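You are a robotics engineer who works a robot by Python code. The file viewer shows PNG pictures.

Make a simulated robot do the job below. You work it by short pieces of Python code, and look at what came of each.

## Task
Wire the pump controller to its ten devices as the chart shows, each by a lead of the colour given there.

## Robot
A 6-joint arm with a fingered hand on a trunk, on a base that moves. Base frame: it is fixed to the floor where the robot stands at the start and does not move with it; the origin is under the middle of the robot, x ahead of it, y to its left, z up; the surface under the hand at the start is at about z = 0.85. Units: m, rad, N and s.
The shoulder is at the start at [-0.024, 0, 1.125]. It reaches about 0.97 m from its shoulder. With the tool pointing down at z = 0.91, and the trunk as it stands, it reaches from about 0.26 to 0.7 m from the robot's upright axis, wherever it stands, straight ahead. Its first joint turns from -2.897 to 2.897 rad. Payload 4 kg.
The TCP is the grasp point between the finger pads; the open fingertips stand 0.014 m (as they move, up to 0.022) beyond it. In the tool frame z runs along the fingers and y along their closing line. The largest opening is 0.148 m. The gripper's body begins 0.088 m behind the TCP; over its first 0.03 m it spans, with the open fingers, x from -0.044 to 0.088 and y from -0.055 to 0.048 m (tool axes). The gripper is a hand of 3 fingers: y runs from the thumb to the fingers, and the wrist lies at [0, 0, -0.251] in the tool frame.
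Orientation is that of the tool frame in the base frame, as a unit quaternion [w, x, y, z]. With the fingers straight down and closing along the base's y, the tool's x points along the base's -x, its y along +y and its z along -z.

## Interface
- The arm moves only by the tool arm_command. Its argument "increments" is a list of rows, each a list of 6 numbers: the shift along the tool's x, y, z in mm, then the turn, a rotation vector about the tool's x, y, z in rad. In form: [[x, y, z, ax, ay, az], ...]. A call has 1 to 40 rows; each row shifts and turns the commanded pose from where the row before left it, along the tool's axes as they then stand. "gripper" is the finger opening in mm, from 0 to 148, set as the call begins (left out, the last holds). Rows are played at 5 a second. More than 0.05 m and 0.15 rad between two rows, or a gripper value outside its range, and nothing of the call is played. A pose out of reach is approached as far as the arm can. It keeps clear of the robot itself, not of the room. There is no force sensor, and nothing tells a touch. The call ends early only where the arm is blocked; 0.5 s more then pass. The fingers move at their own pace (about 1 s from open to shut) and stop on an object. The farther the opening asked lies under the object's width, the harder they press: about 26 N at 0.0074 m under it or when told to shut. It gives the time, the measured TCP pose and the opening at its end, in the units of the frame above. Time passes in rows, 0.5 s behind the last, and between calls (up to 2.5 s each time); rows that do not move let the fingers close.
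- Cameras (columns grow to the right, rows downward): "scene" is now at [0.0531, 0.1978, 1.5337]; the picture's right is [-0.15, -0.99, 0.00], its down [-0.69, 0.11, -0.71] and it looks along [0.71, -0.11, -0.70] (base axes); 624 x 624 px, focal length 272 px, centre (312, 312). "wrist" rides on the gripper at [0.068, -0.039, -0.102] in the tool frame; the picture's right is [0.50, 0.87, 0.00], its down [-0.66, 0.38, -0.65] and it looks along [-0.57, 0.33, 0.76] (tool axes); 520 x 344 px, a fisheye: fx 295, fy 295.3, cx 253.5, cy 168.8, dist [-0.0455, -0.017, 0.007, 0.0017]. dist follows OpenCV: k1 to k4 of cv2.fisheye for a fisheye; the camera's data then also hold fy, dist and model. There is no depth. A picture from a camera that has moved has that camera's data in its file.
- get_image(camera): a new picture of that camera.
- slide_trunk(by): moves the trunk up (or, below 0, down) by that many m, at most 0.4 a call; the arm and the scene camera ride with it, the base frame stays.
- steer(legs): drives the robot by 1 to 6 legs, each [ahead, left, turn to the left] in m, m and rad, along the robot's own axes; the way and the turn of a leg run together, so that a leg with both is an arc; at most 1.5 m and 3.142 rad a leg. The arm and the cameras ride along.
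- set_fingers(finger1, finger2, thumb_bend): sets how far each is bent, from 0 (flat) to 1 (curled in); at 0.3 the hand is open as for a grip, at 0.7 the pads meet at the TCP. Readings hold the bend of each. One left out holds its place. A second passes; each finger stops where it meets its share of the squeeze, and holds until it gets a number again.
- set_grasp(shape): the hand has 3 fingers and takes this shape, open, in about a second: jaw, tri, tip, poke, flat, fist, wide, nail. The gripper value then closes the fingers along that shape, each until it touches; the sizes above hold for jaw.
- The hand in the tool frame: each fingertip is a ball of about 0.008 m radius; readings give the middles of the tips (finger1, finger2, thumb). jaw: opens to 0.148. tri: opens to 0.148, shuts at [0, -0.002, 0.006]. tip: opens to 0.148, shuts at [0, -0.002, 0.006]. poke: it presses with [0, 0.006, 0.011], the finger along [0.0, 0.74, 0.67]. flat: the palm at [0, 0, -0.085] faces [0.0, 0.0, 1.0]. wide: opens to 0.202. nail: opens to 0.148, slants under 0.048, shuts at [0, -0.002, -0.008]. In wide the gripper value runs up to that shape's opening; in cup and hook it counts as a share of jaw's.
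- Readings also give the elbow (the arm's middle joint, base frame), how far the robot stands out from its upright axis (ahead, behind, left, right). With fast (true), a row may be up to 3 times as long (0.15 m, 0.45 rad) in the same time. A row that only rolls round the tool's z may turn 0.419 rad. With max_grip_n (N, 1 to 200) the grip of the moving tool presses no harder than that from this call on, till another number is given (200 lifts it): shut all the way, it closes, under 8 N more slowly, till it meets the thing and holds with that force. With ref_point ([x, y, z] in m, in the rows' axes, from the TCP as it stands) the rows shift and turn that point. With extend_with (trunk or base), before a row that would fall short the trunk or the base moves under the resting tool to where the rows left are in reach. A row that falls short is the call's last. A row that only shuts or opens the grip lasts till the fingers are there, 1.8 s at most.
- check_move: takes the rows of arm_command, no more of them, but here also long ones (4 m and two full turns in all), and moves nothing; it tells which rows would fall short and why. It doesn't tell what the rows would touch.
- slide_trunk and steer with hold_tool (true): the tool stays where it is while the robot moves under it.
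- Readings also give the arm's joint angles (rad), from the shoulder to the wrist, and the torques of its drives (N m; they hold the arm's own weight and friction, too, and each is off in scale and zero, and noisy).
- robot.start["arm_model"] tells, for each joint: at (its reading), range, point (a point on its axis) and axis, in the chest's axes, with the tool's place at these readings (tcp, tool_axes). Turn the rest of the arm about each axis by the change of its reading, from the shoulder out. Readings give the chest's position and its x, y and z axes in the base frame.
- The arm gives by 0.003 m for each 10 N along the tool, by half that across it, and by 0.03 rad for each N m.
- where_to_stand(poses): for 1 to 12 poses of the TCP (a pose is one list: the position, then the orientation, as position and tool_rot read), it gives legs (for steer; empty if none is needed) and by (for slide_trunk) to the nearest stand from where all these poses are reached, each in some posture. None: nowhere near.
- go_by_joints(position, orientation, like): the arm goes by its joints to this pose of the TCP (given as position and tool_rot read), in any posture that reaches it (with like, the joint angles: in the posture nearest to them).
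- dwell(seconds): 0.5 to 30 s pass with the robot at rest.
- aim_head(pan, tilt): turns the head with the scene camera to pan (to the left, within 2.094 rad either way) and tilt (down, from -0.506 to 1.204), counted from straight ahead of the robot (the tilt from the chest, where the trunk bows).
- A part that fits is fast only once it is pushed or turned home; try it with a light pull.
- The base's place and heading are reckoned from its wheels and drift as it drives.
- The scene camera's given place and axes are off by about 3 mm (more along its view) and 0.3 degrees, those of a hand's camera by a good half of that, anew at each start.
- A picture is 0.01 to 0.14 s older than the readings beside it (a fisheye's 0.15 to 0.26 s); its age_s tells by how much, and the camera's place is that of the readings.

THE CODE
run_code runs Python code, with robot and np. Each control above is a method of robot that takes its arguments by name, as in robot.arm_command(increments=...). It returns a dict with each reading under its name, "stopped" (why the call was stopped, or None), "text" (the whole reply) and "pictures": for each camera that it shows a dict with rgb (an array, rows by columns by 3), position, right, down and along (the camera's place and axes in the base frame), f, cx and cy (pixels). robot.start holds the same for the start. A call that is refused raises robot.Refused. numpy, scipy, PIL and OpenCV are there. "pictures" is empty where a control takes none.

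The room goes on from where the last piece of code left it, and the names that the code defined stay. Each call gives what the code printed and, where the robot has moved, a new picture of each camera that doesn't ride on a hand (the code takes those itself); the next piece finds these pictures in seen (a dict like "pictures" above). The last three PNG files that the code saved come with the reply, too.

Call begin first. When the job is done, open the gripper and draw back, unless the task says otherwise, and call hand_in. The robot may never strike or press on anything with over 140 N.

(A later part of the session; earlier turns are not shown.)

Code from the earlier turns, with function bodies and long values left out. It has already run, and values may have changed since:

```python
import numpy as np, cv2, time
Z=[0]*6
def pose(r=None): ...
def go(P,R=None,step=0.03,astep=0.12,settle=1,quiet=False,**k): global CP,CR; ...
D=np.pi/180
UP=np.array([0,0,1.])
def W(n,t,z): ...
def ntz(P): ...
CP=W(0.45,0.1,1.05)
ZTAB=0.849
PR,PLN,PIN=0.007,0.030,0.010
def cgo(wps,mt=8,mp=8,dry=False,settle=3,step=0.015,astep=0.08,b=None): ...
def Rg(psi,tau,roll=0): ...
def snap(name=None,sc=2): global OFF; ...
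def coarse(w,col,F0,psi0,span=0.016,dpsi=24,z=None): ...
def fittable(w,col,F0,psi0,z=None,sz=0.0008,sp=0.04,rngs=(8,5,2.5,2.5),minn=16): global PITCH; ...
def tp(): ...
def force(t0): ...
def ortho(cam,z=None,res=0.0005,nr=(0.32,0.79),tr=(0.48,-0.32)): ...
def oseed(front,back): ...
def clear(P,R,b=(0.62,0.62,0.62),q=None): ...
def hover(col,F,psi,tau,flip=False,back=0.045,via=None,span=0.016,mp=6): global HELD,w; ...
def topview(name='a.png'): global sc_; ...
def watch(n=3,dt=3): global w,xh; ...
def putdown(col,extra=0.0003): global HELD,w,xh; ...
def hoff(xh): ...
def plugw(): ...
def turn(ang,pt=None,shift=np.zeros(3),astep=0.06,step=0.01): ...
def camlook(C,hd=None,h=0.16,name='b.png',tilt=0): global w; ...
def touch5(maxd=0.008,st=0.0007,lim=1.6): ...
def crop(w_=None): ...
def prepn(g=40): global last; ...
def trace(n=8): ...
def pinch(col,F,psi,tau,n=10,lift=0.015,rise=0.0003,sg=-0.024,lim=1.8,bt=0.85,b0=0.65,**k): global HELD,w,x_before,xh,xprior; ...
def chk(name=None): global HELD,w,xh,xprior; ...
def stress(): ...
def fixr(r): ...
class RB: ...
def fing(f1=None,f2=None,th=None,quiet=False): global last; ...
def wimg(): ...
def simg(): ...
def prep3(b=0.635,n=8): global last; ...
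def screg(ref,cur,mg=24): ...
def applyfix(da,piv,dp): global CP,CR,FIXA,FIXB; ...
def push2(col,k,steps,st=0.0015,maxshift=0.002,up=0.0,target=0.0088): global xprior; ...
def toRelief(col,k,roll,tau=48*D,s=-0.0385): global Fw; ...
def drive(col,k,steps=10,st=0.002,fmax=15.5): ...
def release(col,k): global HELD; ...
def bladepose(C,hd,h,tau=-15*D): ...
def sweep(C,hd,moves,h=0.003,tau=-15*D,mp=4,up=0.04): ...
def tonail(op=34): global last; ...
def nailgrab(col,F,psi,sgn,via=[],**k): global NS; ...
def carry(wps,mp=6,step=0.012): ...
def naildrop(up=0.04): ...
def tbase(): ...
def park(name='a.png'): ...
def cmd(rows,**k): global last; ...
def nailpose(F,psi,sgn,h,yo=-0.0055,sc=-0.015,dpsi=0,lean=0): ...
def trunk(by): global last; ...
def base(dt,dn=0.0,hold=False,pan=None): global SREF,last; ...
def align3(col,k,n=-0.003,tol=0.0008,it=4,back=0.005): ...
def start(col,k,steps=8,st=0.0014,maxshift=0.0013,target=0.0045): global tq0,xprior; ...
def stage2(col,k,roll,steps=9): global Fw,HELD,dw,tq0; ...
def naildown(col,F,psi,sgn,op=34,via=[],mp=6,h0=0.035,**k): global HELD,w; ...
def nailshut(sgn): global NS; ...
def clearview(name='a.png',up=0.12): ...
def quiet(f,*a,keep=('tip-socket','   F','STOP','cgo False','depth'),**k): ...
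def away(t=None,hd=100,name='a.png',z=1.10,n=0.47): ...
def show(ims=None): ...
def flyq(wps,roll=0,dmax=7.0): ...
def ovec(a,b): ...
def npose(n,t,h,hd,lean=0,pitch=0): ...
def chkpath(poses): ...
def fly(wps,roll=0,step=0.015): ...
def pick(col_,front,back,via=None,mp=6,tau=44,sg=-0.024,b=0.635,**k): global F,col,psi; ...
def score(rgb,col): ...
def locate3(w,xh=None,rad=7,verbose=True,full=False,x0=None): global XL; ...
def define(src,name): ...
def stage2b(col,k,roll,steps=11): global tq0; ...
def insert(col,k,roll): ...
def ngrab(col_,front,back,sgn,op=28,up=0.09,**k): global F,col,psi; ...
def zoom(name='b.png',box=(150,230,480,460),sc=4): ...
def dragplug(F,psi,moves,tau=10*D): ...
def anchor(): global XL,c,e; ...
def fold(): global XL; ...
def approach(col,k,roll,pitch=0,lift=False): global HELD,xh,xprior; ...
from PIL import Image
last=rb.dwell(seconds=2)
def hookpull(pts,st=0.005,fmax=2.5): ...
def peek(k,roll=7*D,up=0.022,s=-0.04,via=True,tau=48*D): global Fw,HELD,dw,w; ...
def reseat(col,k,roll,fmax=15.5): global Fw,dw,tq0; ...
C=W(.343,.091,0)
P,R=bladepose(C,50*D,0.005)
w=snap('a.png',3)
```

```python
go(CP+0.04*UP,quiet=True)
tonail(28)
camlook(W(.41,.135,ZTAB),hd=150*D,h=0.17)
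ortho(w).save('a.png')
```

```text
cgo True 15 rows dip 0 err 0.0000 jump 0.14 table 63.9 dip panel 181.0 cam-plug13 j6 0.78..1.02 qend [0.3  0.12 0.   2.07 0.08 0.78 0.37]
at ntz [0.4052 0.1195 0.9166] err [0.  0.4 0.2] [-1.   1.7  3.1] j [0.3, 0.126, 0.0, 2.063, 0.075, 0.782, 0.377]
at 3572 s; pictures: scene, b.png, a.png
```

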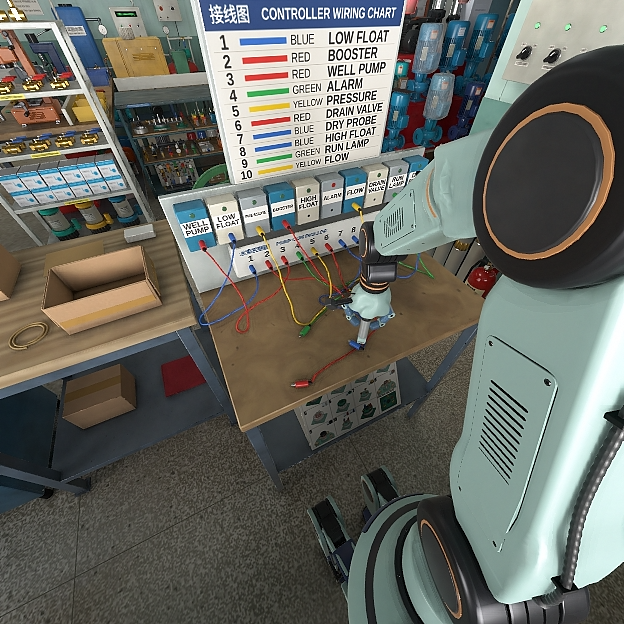

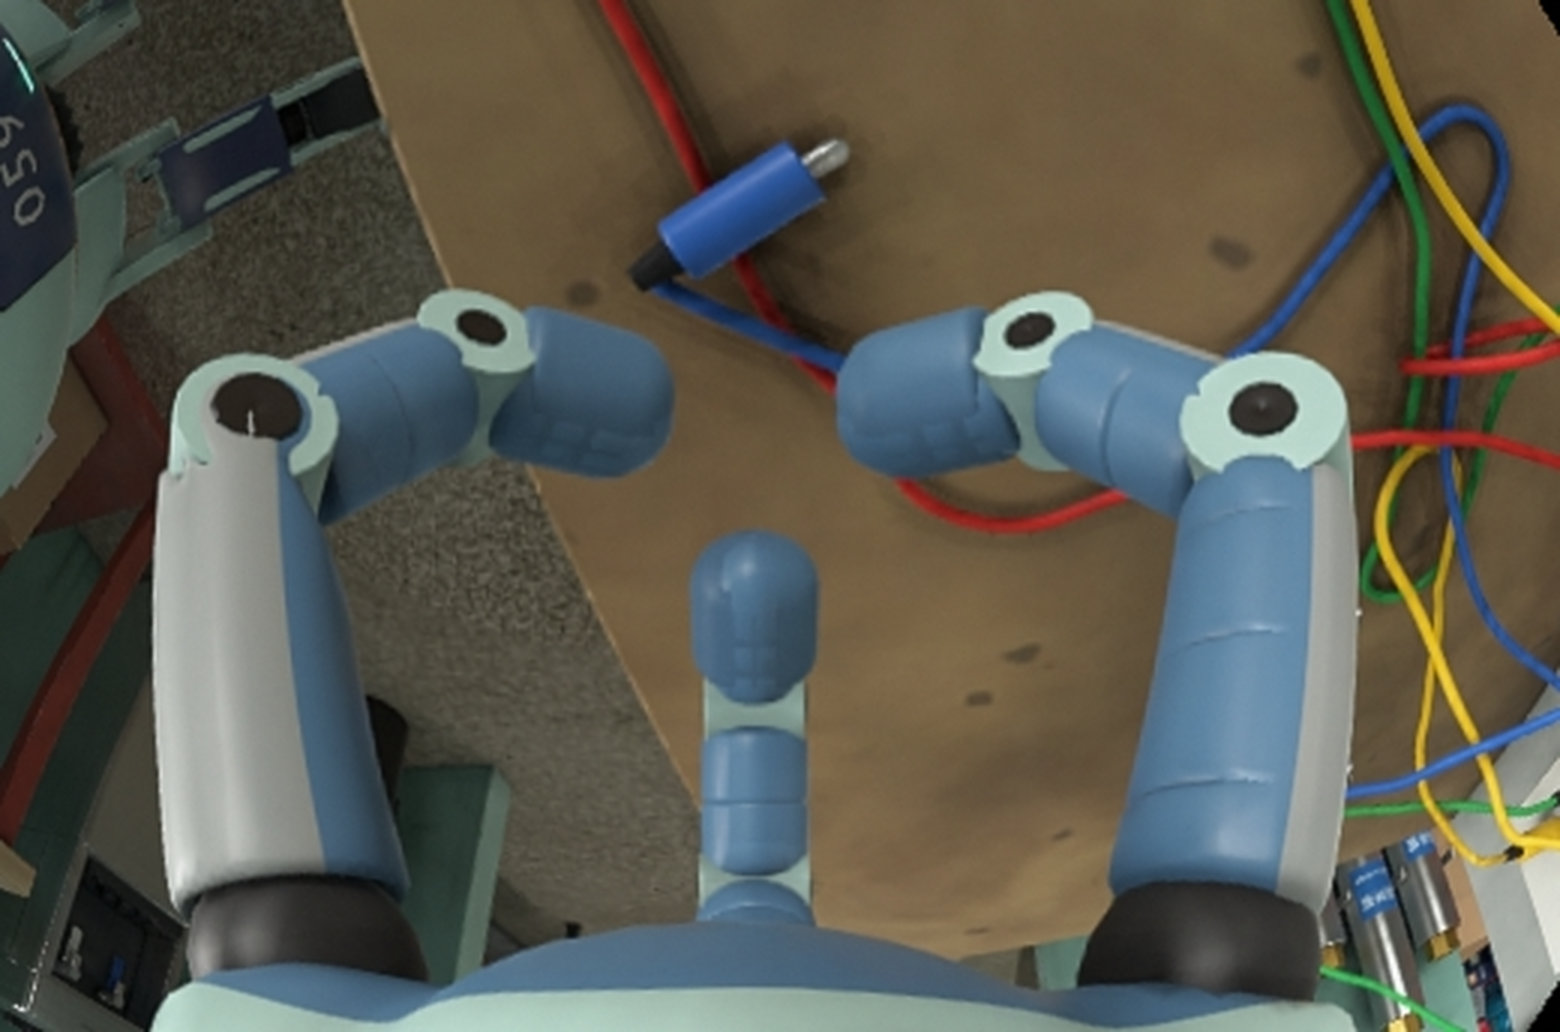

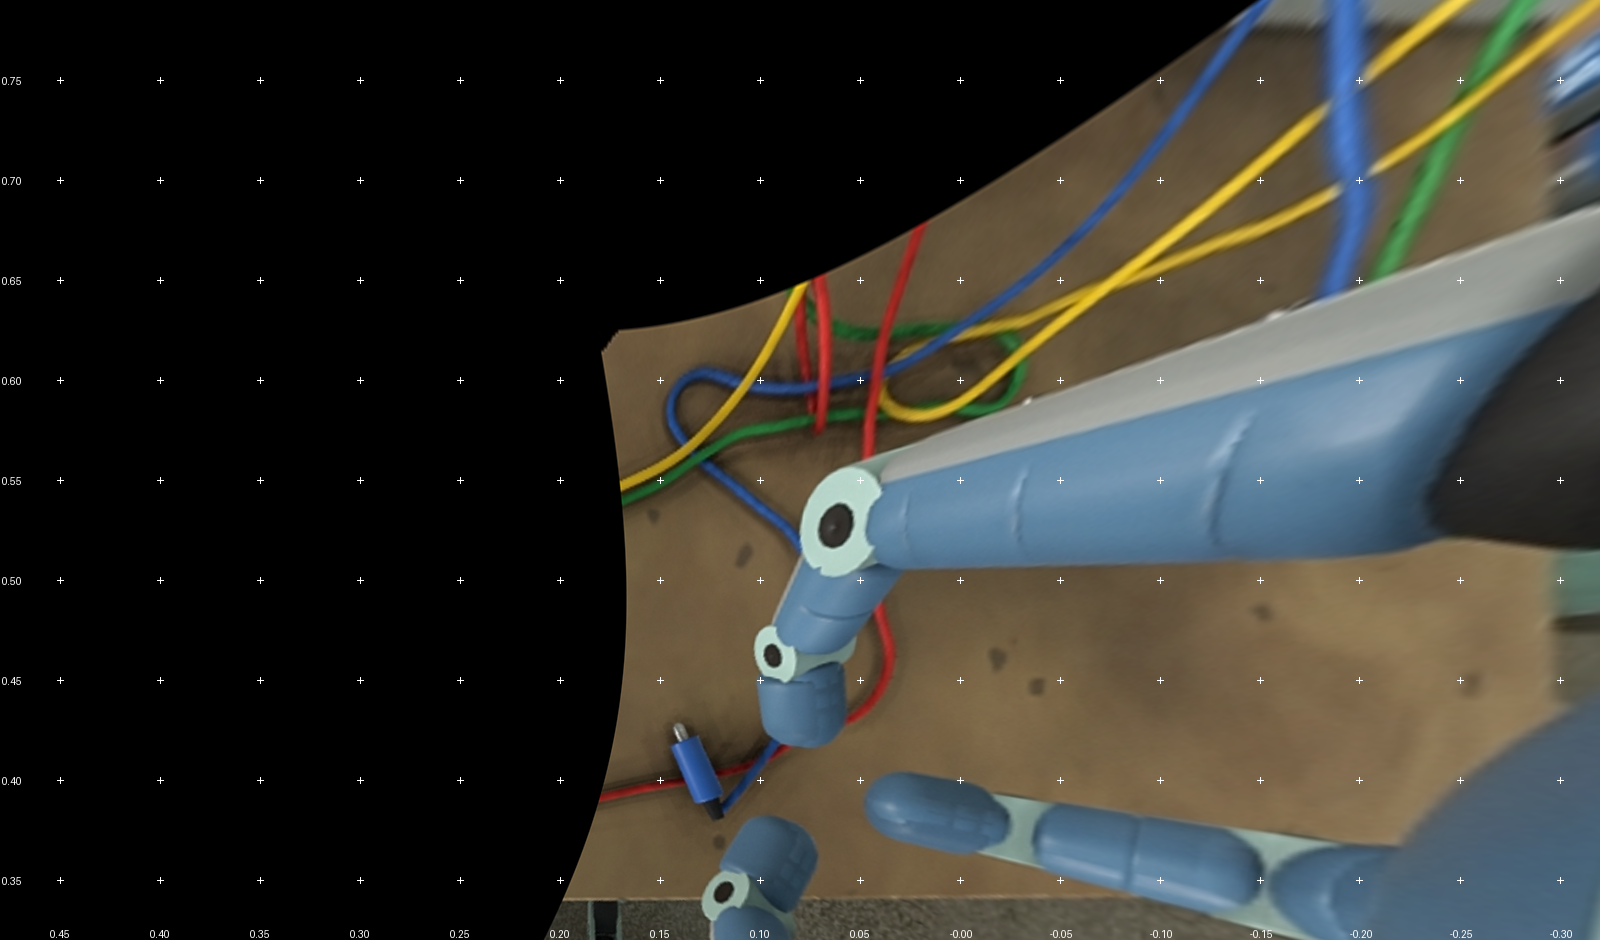

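```python
col='B';F,psi=oseed((685,738),(708,800));print(ntz(F),psi/D)
cmd([Z],gripper=26,max_grip_n=20)
cgo([nailpose(F,psi,1,0.035,sc=-0.011)],mt=-5,mp=6,settle=2,step=0.02,astep=0.1,b=(0.6,0.6,0.6))
w=snap();F,psi=coarse(w,col,F,psi,z=ZTAB+PR+0.004);F,psi,im1=fittable(w,col,F,psi,z=ZTAB+PR+0.004,sz=0.004,sp=0.2,minn=12)
P,R=nailpose(F,psi,1,0.018,sc=-0.011);go(P+(CP-w['P']),R,step=0.008,settle=2,quiet=True)
w=snap('b.png',3);F,psi,im2=fittable(w,col,F,psi,z=F[2],sz=0.004,sp=0.2,minn=12)
Image.fromarray(np.hstack([im1,im2])).save('a.png');print(ntz(pose()[0]))
```

```text
[0.4196 0.137  0.856 ] 31.840208346648993
cgo True 5 rows dip 0 err 0.0000 jump 0.10 table 32.5 dip panel 205.3 cam-plug13 j6 0.70..0.76 qend [0.27 0.19 0.   2.08 0.08 0.7  0.89]
at ntz [0.4118 0.13   0.8849] err [ 0.2  2.1 -0.1] [-5.7 -1.7  5.4] j [0.267, 0.187, 0.0, 2.082, 0.07, 0.698, 0.897]
coarse 0.71 moved 5.0 mm
fit ntz [0.4188 0.1398 0.8575] psi 34.4 pitch -1.1 {0: (40, 0.0), 1: (6, 0.01), 2: (1, 0.12)}
fit ntz [0.4191 0.1393 0.8557] psi 33.8 pitch -5.0 {0: (35, -0.0), 1: (6, -0.02), 2: (5, -0.03)}
[0.4105 0.1307 0.8689]
at 3576 s; pictures: scene, b.png, a.png
```

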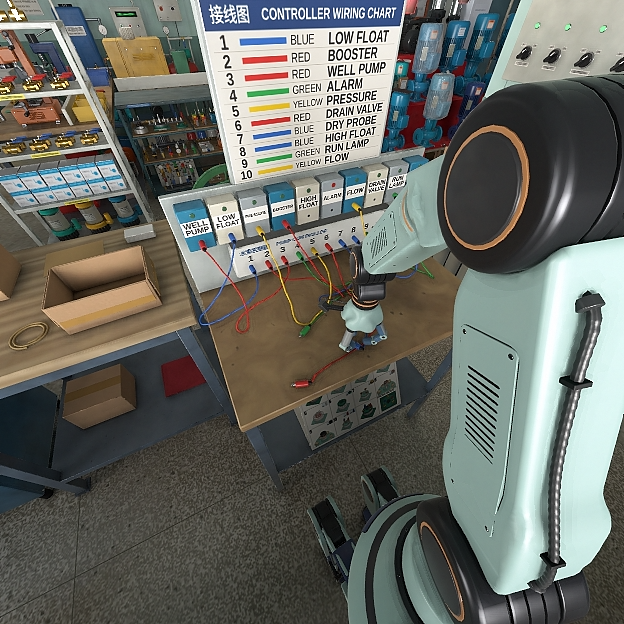

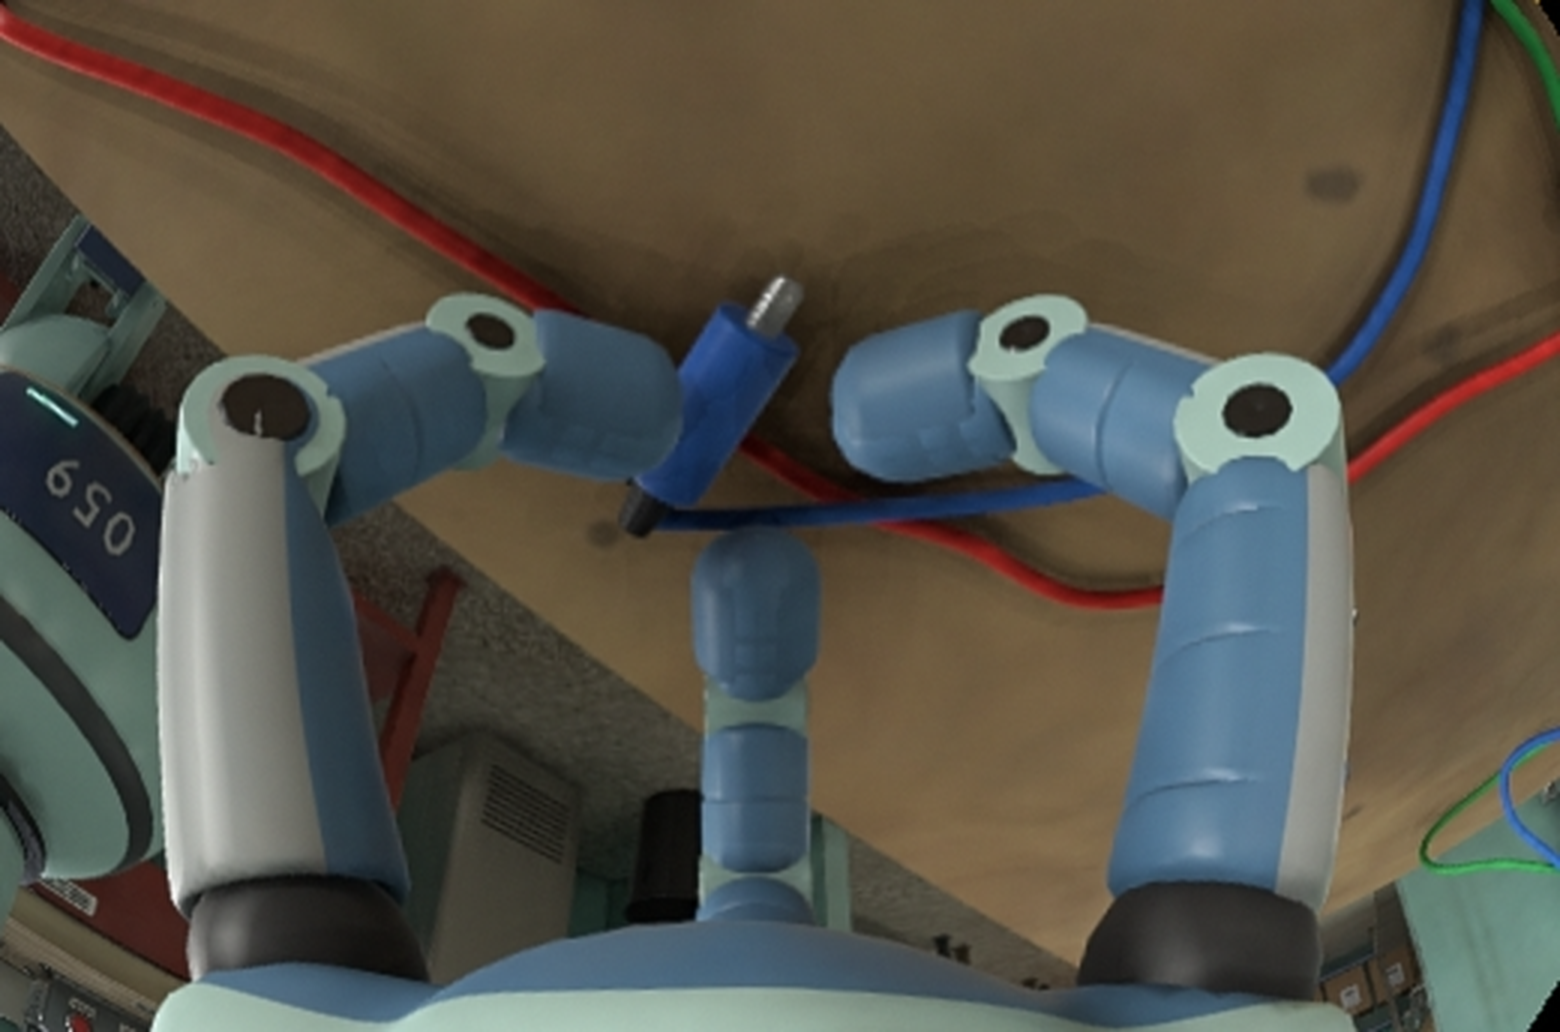

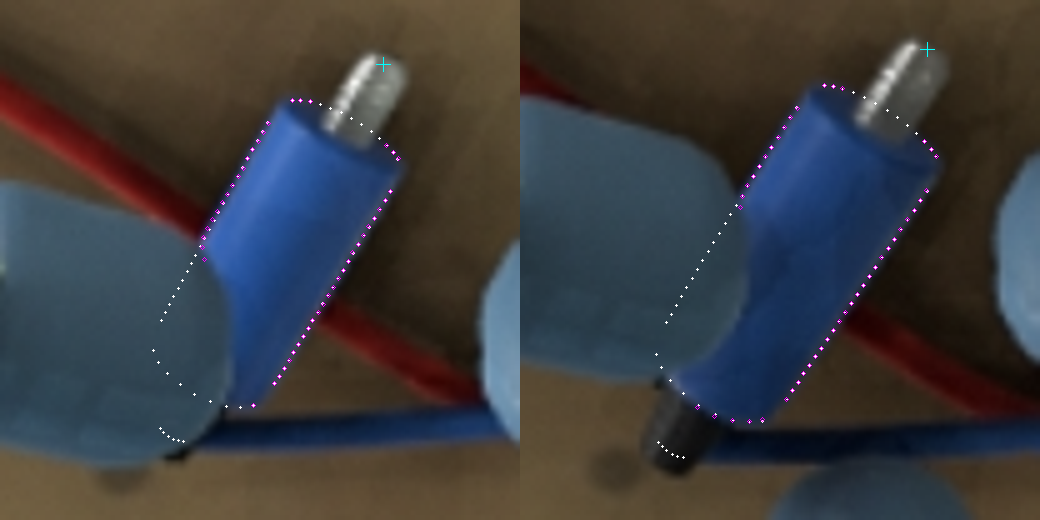

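```python
wp=[nailpose(F,psi,1,0.06,sc=-0.011)]+[nailpose(F,psi,1,0.06,sc=-0.011,dpsi=a*D) for a in(60,120,180)]+[nailpose(F,psi,-1,0.035,sc=-0.011)]
cgo(wp,mt=-5,mp=6,settle=2,step=0.02,astep=0.12,b=(0.6,0.6,0.6))
w=snap();F,psi,im1=fittable(w,col,F,psi,z=ZTAB+PR+0.002,sz=0.002,sp=0.2,minn=12)
P,R=nailpose(F,psi,-1,0.018,sc=-0.011);go(P+(CP-w['P']),R,step=0.008,settle=2,quiet=True)
w=snap('b.png',3);F,psi,im2=fittable(w,col,F,psi,z=F[2],sz=0.002,sp=0.2,minn=12)
Image.fromarray(np.hstack([im1,im2])).save('a.png');print(ntz(pose()[0]))
```

```text
cgo True 32 rows dip 0 err 0.0000 jump 0.12 table 29.3 dip panel 203.8 cam-plug13 j6 0.69..0.76 qend [ 0.25  0.17  0.    2.11  0.07  0.69 -2.25]
at ntz [0.4079 0.1422 0.8862] err [0.7 2.1 1.2] [ 2.5 -1.3 -1.1] j [0.244, 0.169, 0.0, 2.105, 0.073, 0.689, -2.255]
fit ntz [0.4189 0.141  0.8555] psi 31.4 pitch -11.0 {0: (48, 0.02), 1: (7, 0.03), 3: (9, 0.04)}
fit ntz [0.4194 0.1411 0.8545] psi 31.4 pitch -10.4 {0: (37, 0.02), 1: (6, 0.01), 3: (9, 0.06)}
[0.4051 0.1425 0.8667]
at 3584 s; pictures: scene, b.png, a.png
```

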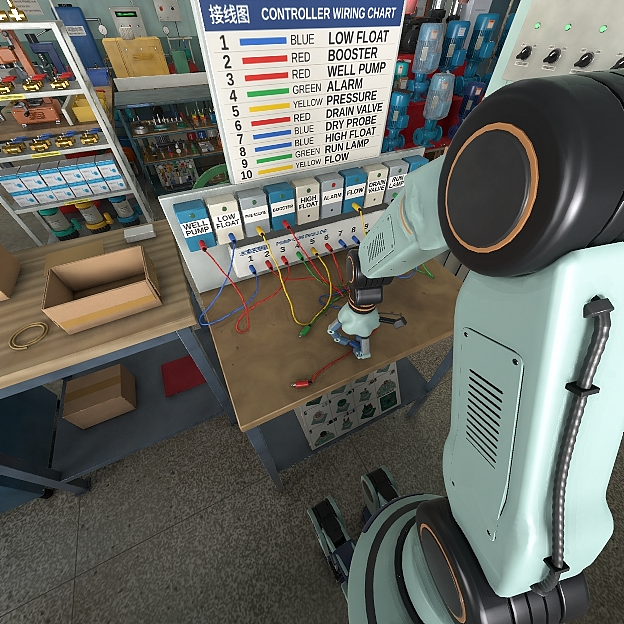

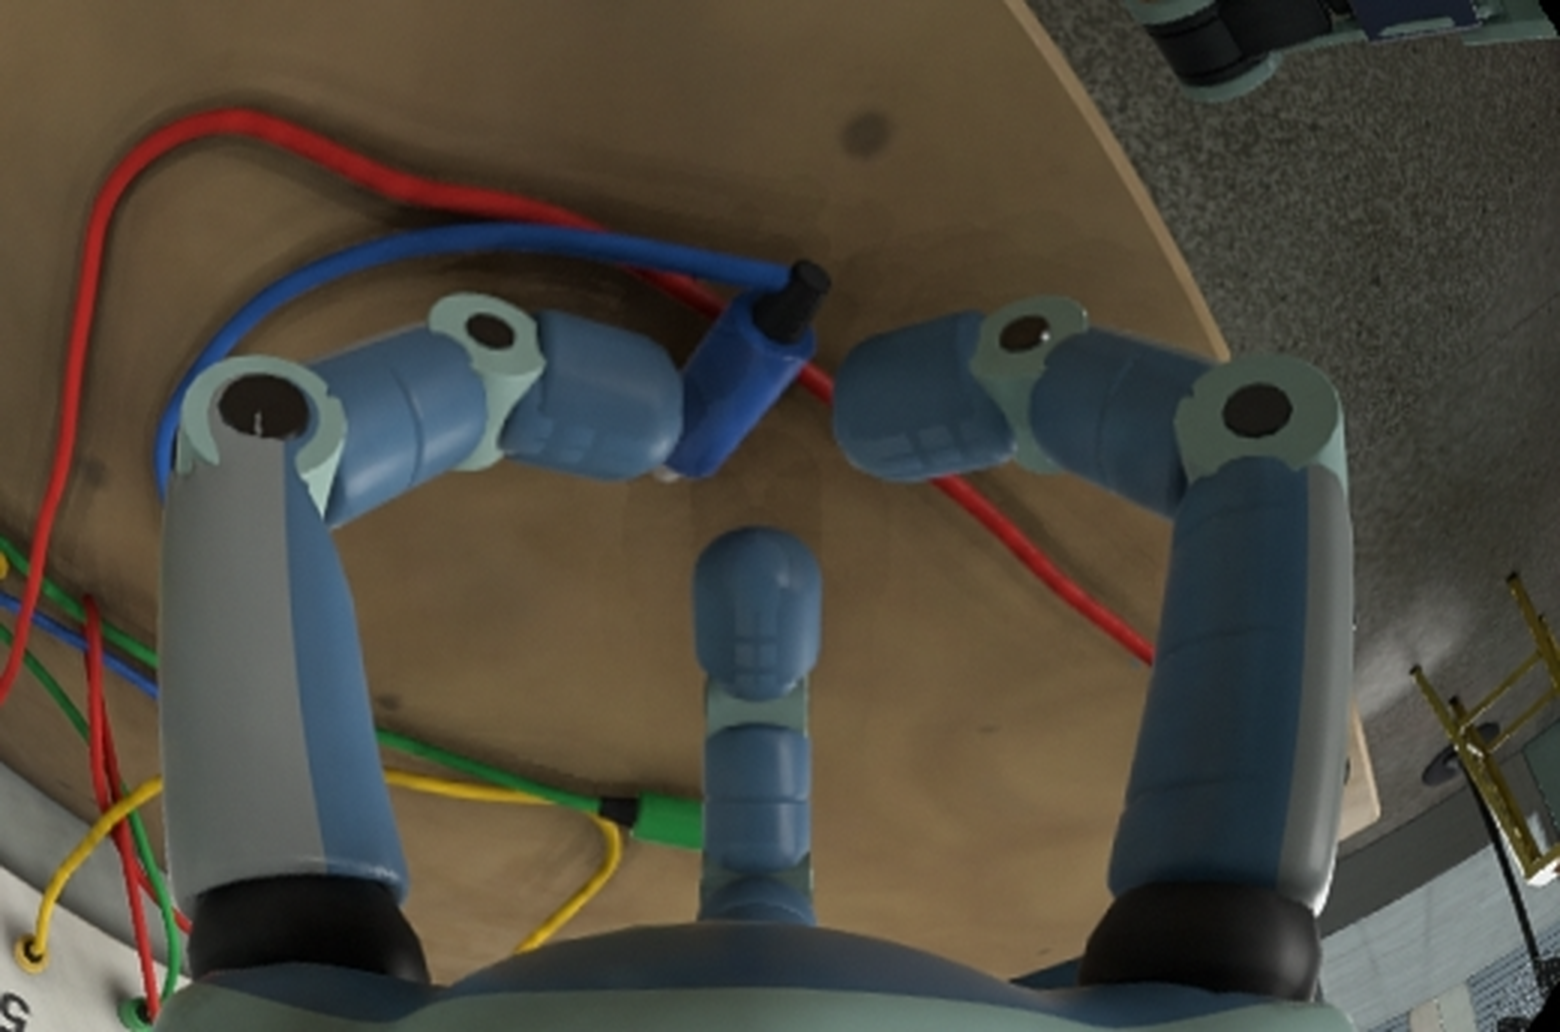

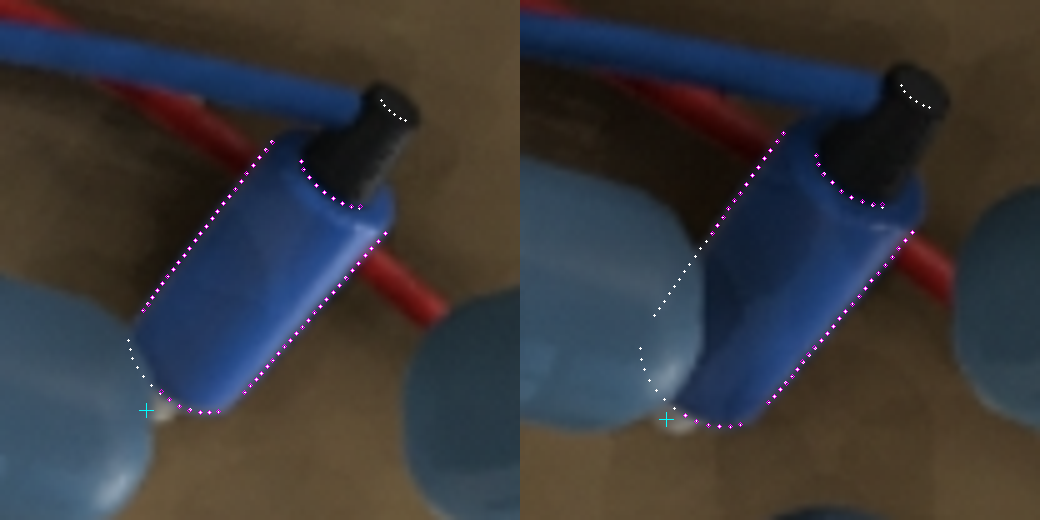

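```python
P,R=nailpose(F,psi,-1,0.004,sc=-0.012);off=CP-w['P'];P[2]=0.8565
t0=np.array(last['joint torques'])
go(P+off+0.004*UP,R,step=0.004,settle=0,quiet=True);go(P+off,R,step=0.002,settle=2,quiet=True);print(ntz(pose()[0]),force(t0))
w=snap('a.png',3)
nailshut(-1)
w=snap('b.png',3)
```

```text
[0.4057 0.1424 0.8562] [-0.3  0.1  0.2]
   3589.9 [0.72, 0.73, 0.59] [[13.4, 7.6, -8.8], [-11.3, 5.9, -10.9], [-0.1, -15.1, -8.5]] [-0.31, -14.12, 0.4, -5.53, 0.06, 0.08, 0.02]
gap 0.0136
at 3590 s; pictures: scene, a.png, b.png
```

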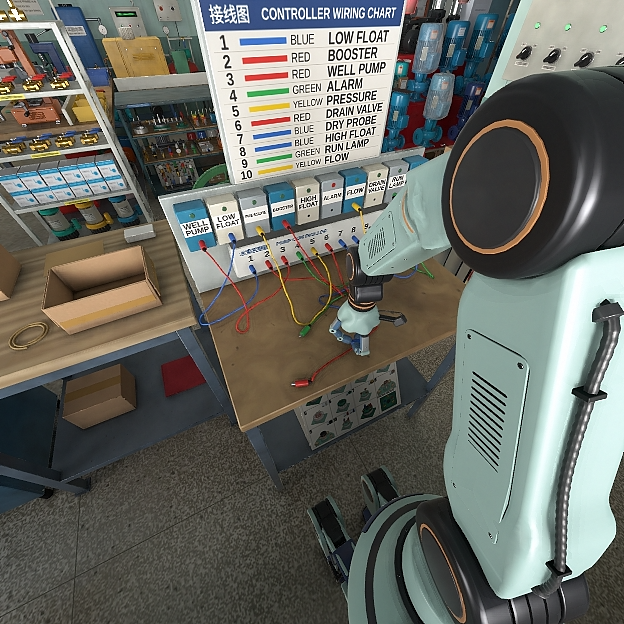

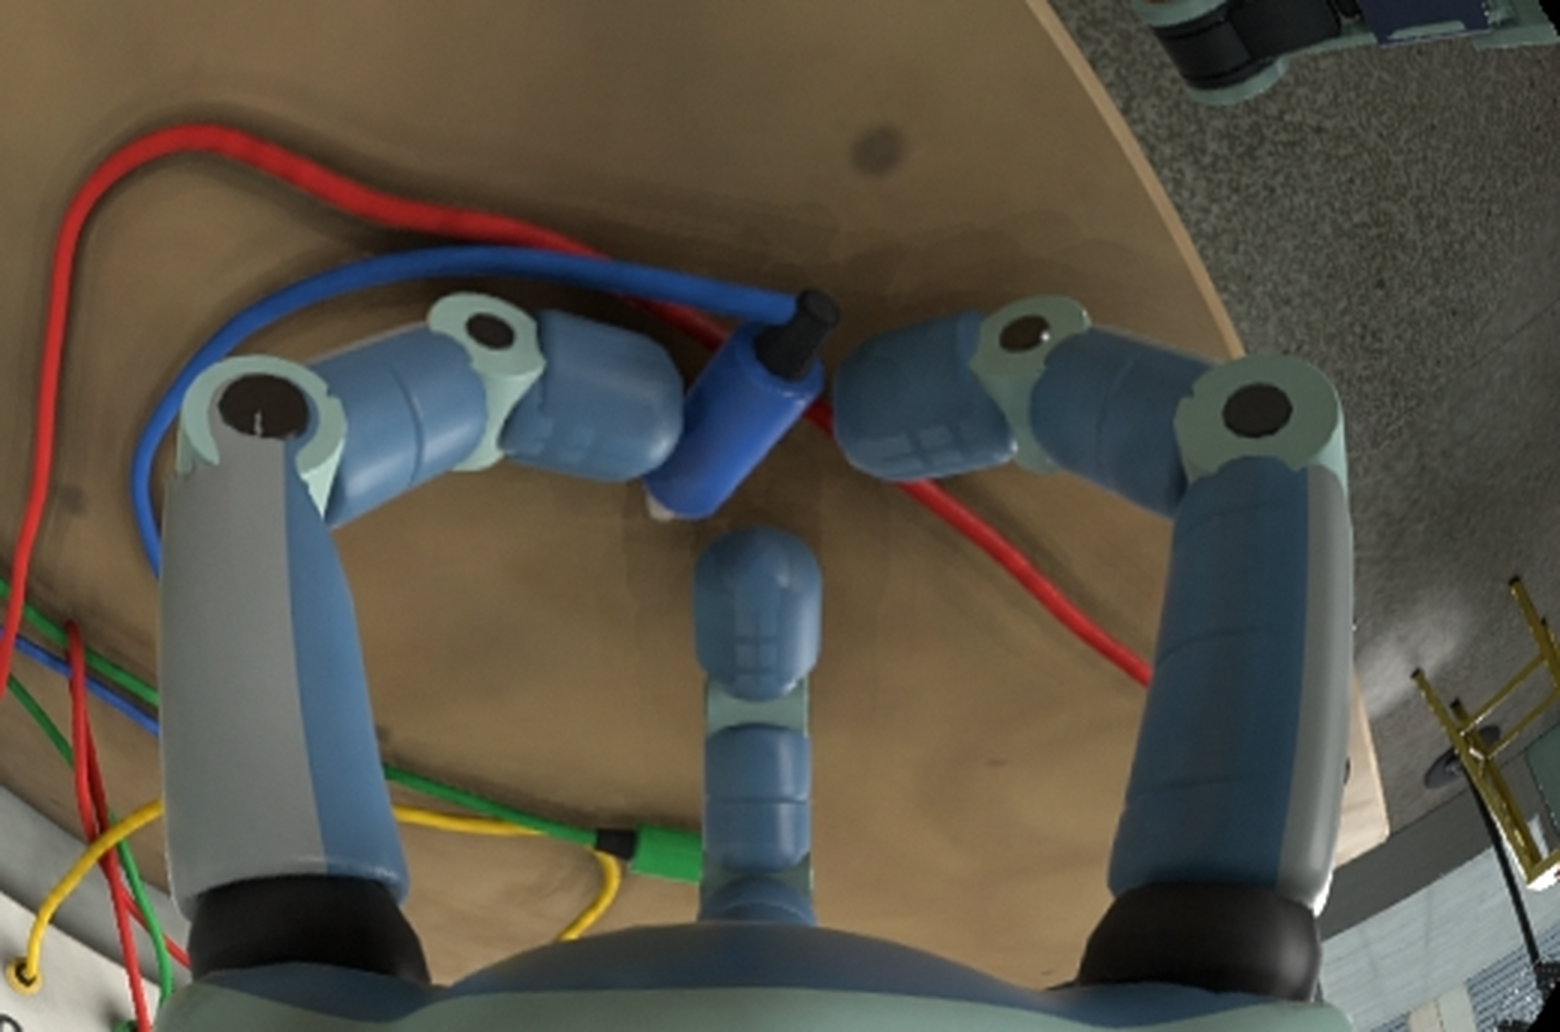

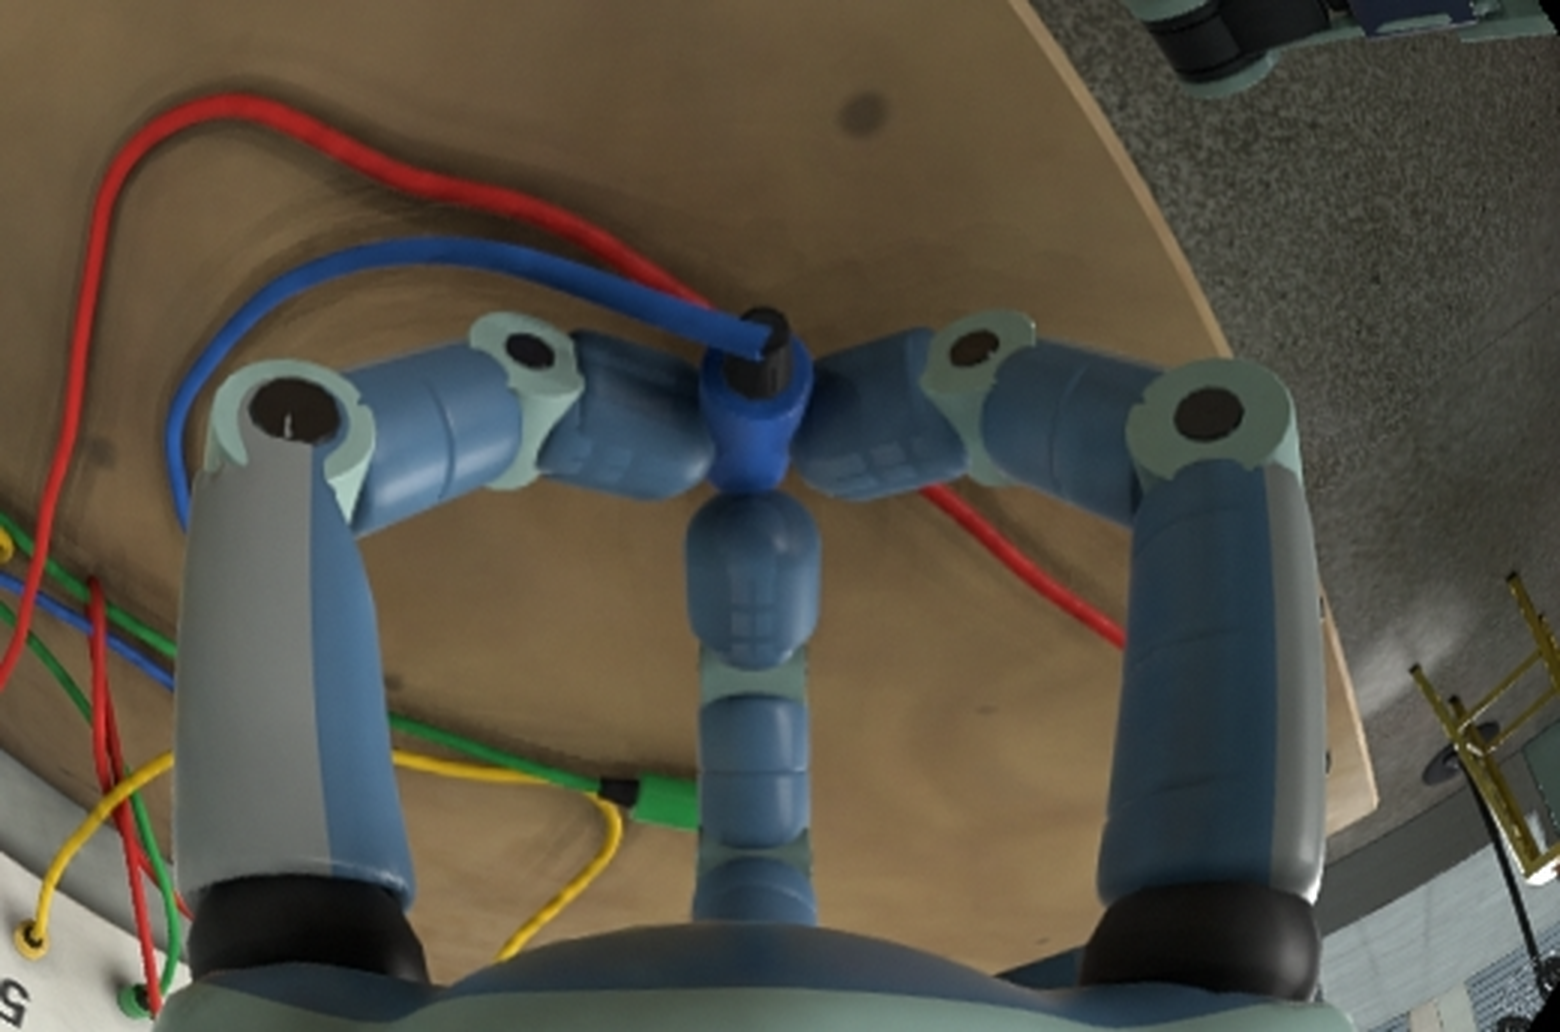

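```python
carry([(.41,.14,.025,33),(.45,.165,.022,55),(.45,.165,.010,55)])
w=snap('b.png',3)
naildrop(0.06)
cgo([(W(.43,.20,.95),Rg(300*D,0)),(W(.42,.25,.95),Rg(240*D,0)),(W(.41,.29,.95),Rg(180*D,0))],step=0.025,astep=0.12,b=(0.6,0.6,0.6))
topview('a.png')
```

```text
cgo True 7 rows dip 0 err 0.0000 jump 0.07 table 8.5 dip panel 183.4 wrist-plug13 j6 0.66..0.70 qend [ 0.16  0.28  0.    2.    0.05  0.67 -2.52]
at ntz [0.4475 0.1681 0.8625] err [0.2 0.3 1.5] [ 1.  -1.8  4.5] j [0.159, 0.281, 0.0, 2.005, 0.049, 0.674, -2.524]
cgo True 22 rows dip 0 err 0.0000 jump 0.13 table 68.2 dip panel 199.5 body-plug13 j6 0.82..0.88 qend [-0.15  0.05  0.    2.05 -0.04  0.86  0.37]
at ntz [0.4096 0.2897 0.9511] err [-0.3 -0.3  1.1] [ 0.  -2.8  2.6] j [-0.15, 0.04, 0.0, 2.056, -0.035, 0.862, 0.372]
at 3602 s; pictures: scene, b.png, a.png
```

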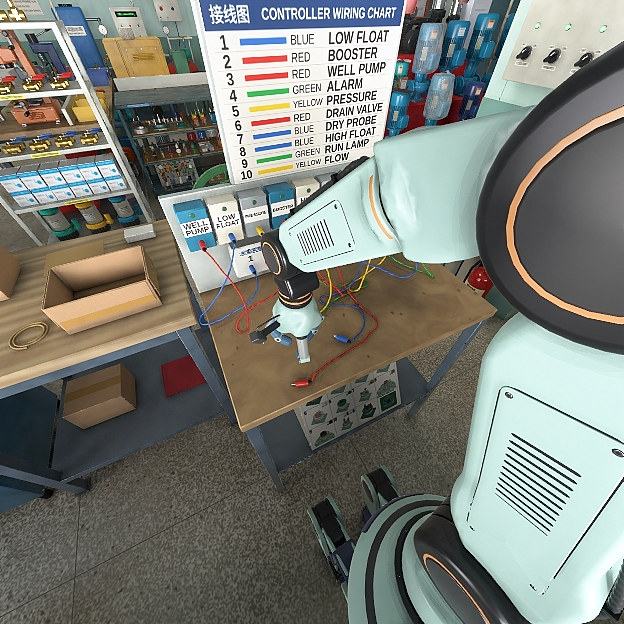

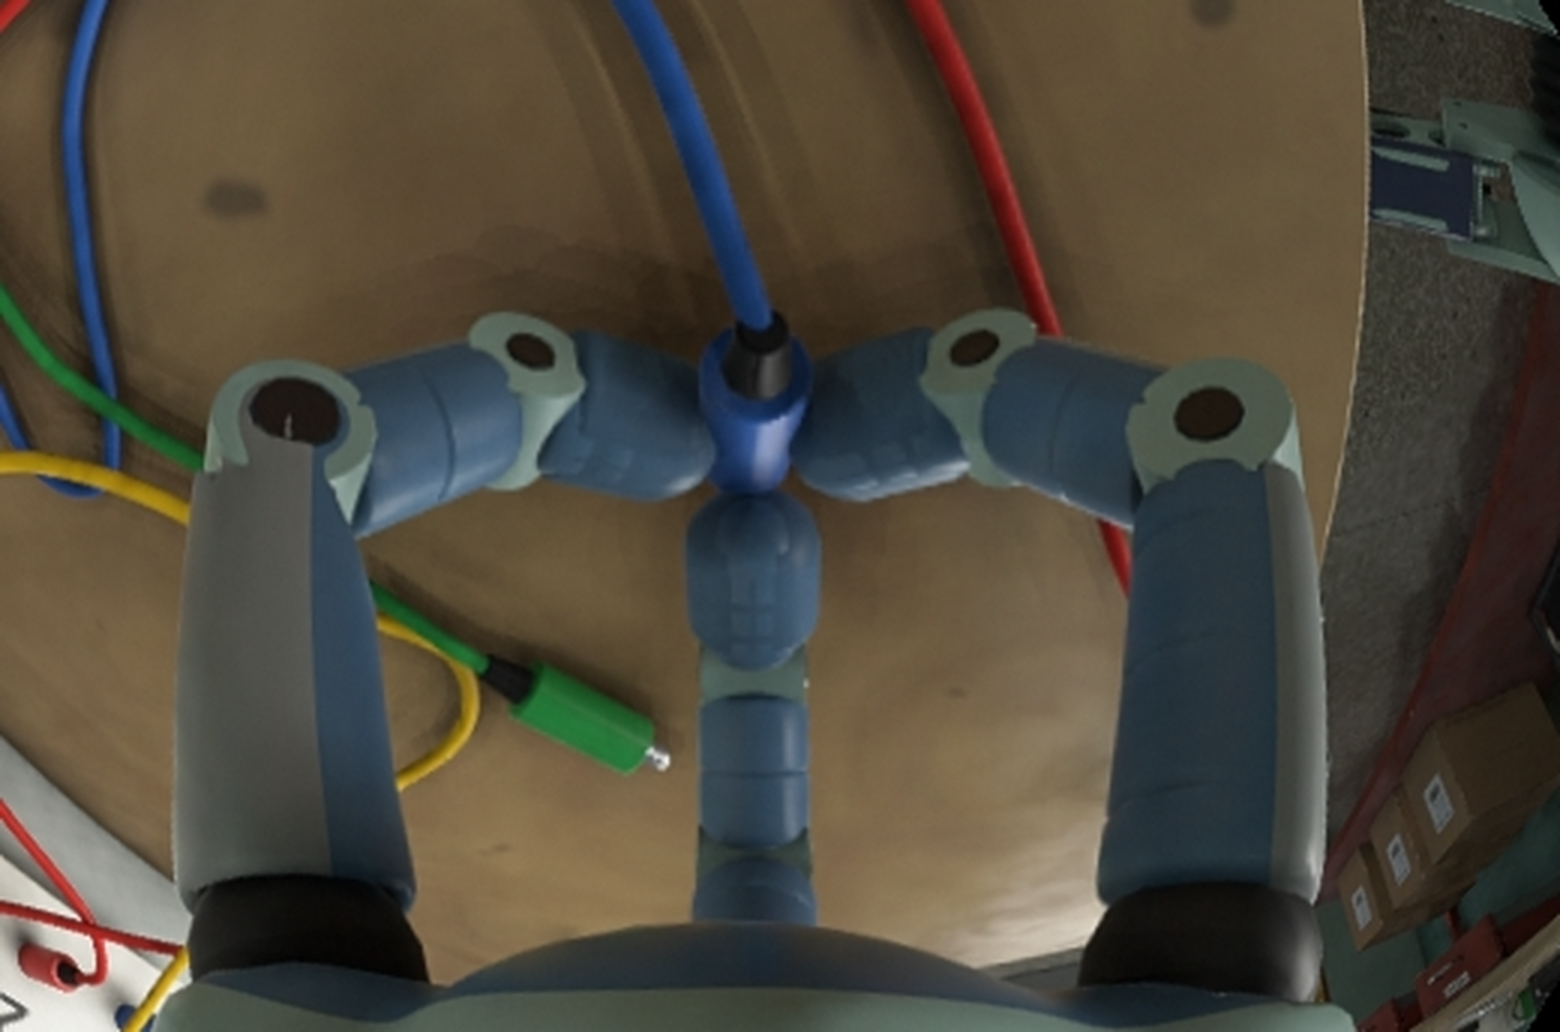

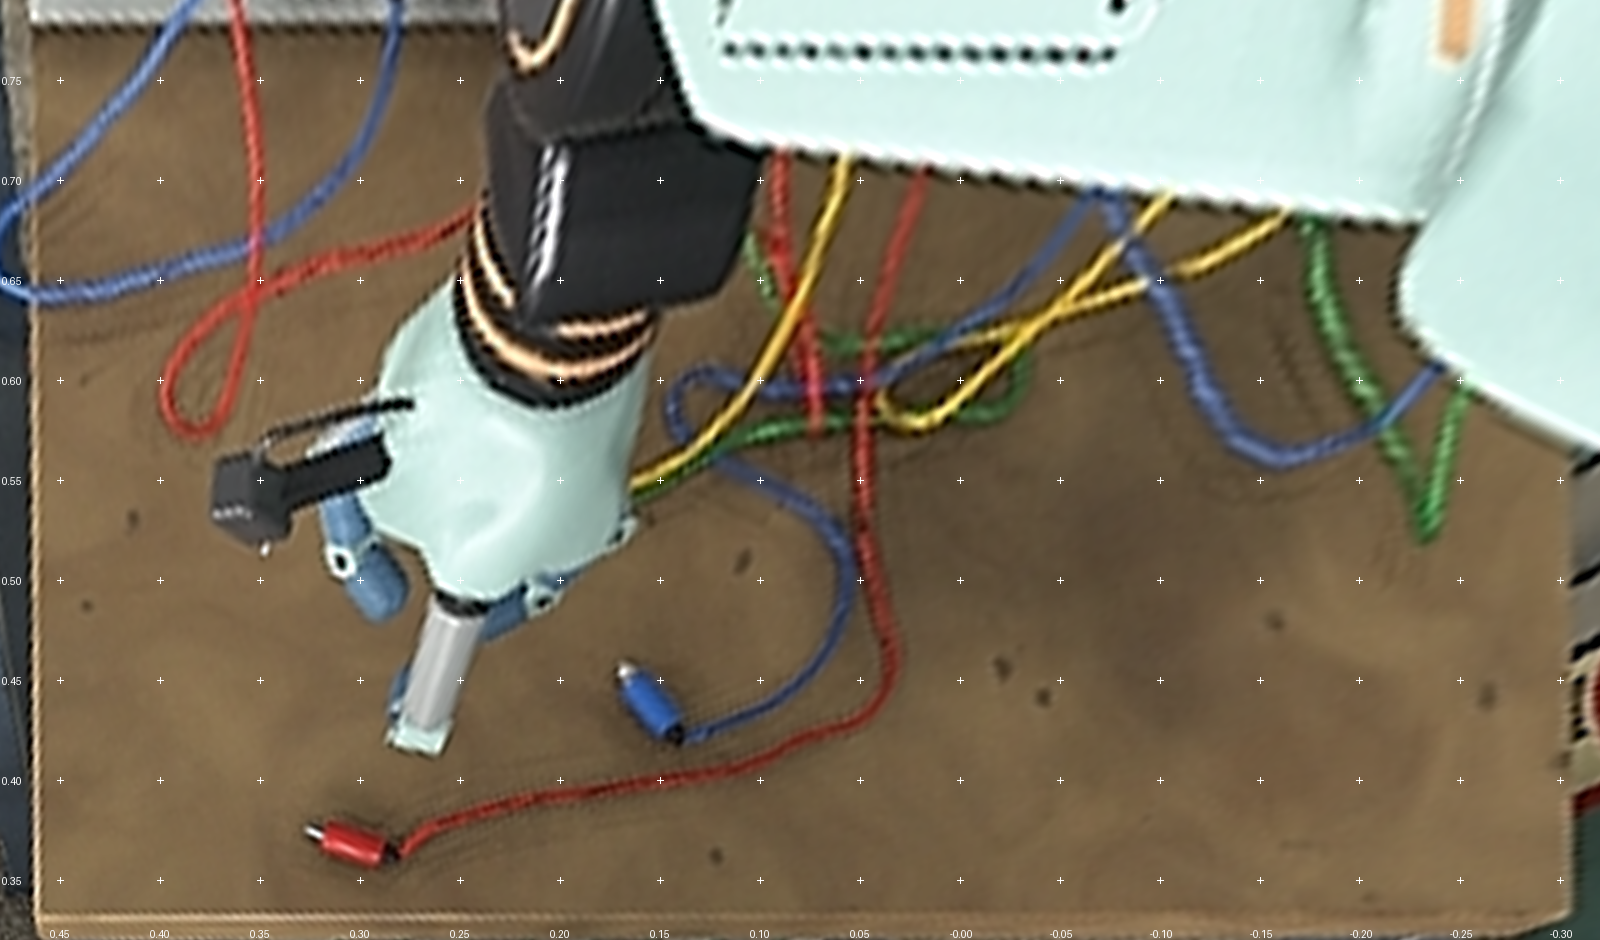

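```python
ngrab('R',(325,832),(388,853),+1)
wps=[(.375,.295,.03,87),(.38,.25,.15,75),(.385,.15,.23,58),(.39,.05,.255,40),(.39,-.05,.22,20),(.39,-.13,.13,0),(.395,-.15,.04,-10)]
print(cgo([npose(*p) for p in wps],mt=-8,mp=6,dry=True,b=(0.6,0.6,0.6)))
w=snap('b.png',3)
```

```text
[0.3735 0.316  0.856 ] 83.05203037565829
naildown 
fit ntz [0.3742 0.3169 0.8543] psi 84.5 pitch 2.4 {0: (48, 0.09), 1: (6, 0.03), 2: (9, 0.08), 4: (2, 0.68)}
fit ntz [0.3736 0.3173 0.8545] psi 83.8 pitch 0.6 {0: (38, 0.08), 1: (6, 0.03), 2: (5, 0.3), 4: (2, 0.53)}
touch after 4.2 mm [1.56 0.99 0.03] z 0.8501
   3613.7 [0.74, 0.74, 0.59] [[8.3, 8.3, -9.9], [-7.0, 7.3, -10.3], [-0.5, -15.8, -8.5]] [-0.59, -12.84, 0.64, -5.16, 0.18, 0.09, -0.02]
gap 0.0119
cgo True 51 rows dip 0 err 0.0000 jump 0.04 table 20.9 dip panel 195.1 cam-plug18 j6 0.61..1.32 qend [0.82 0.5  0.   1.59 0.17 0.93 1.04]
True
at 3614 s; pictures: scene, a.png, b.png
```

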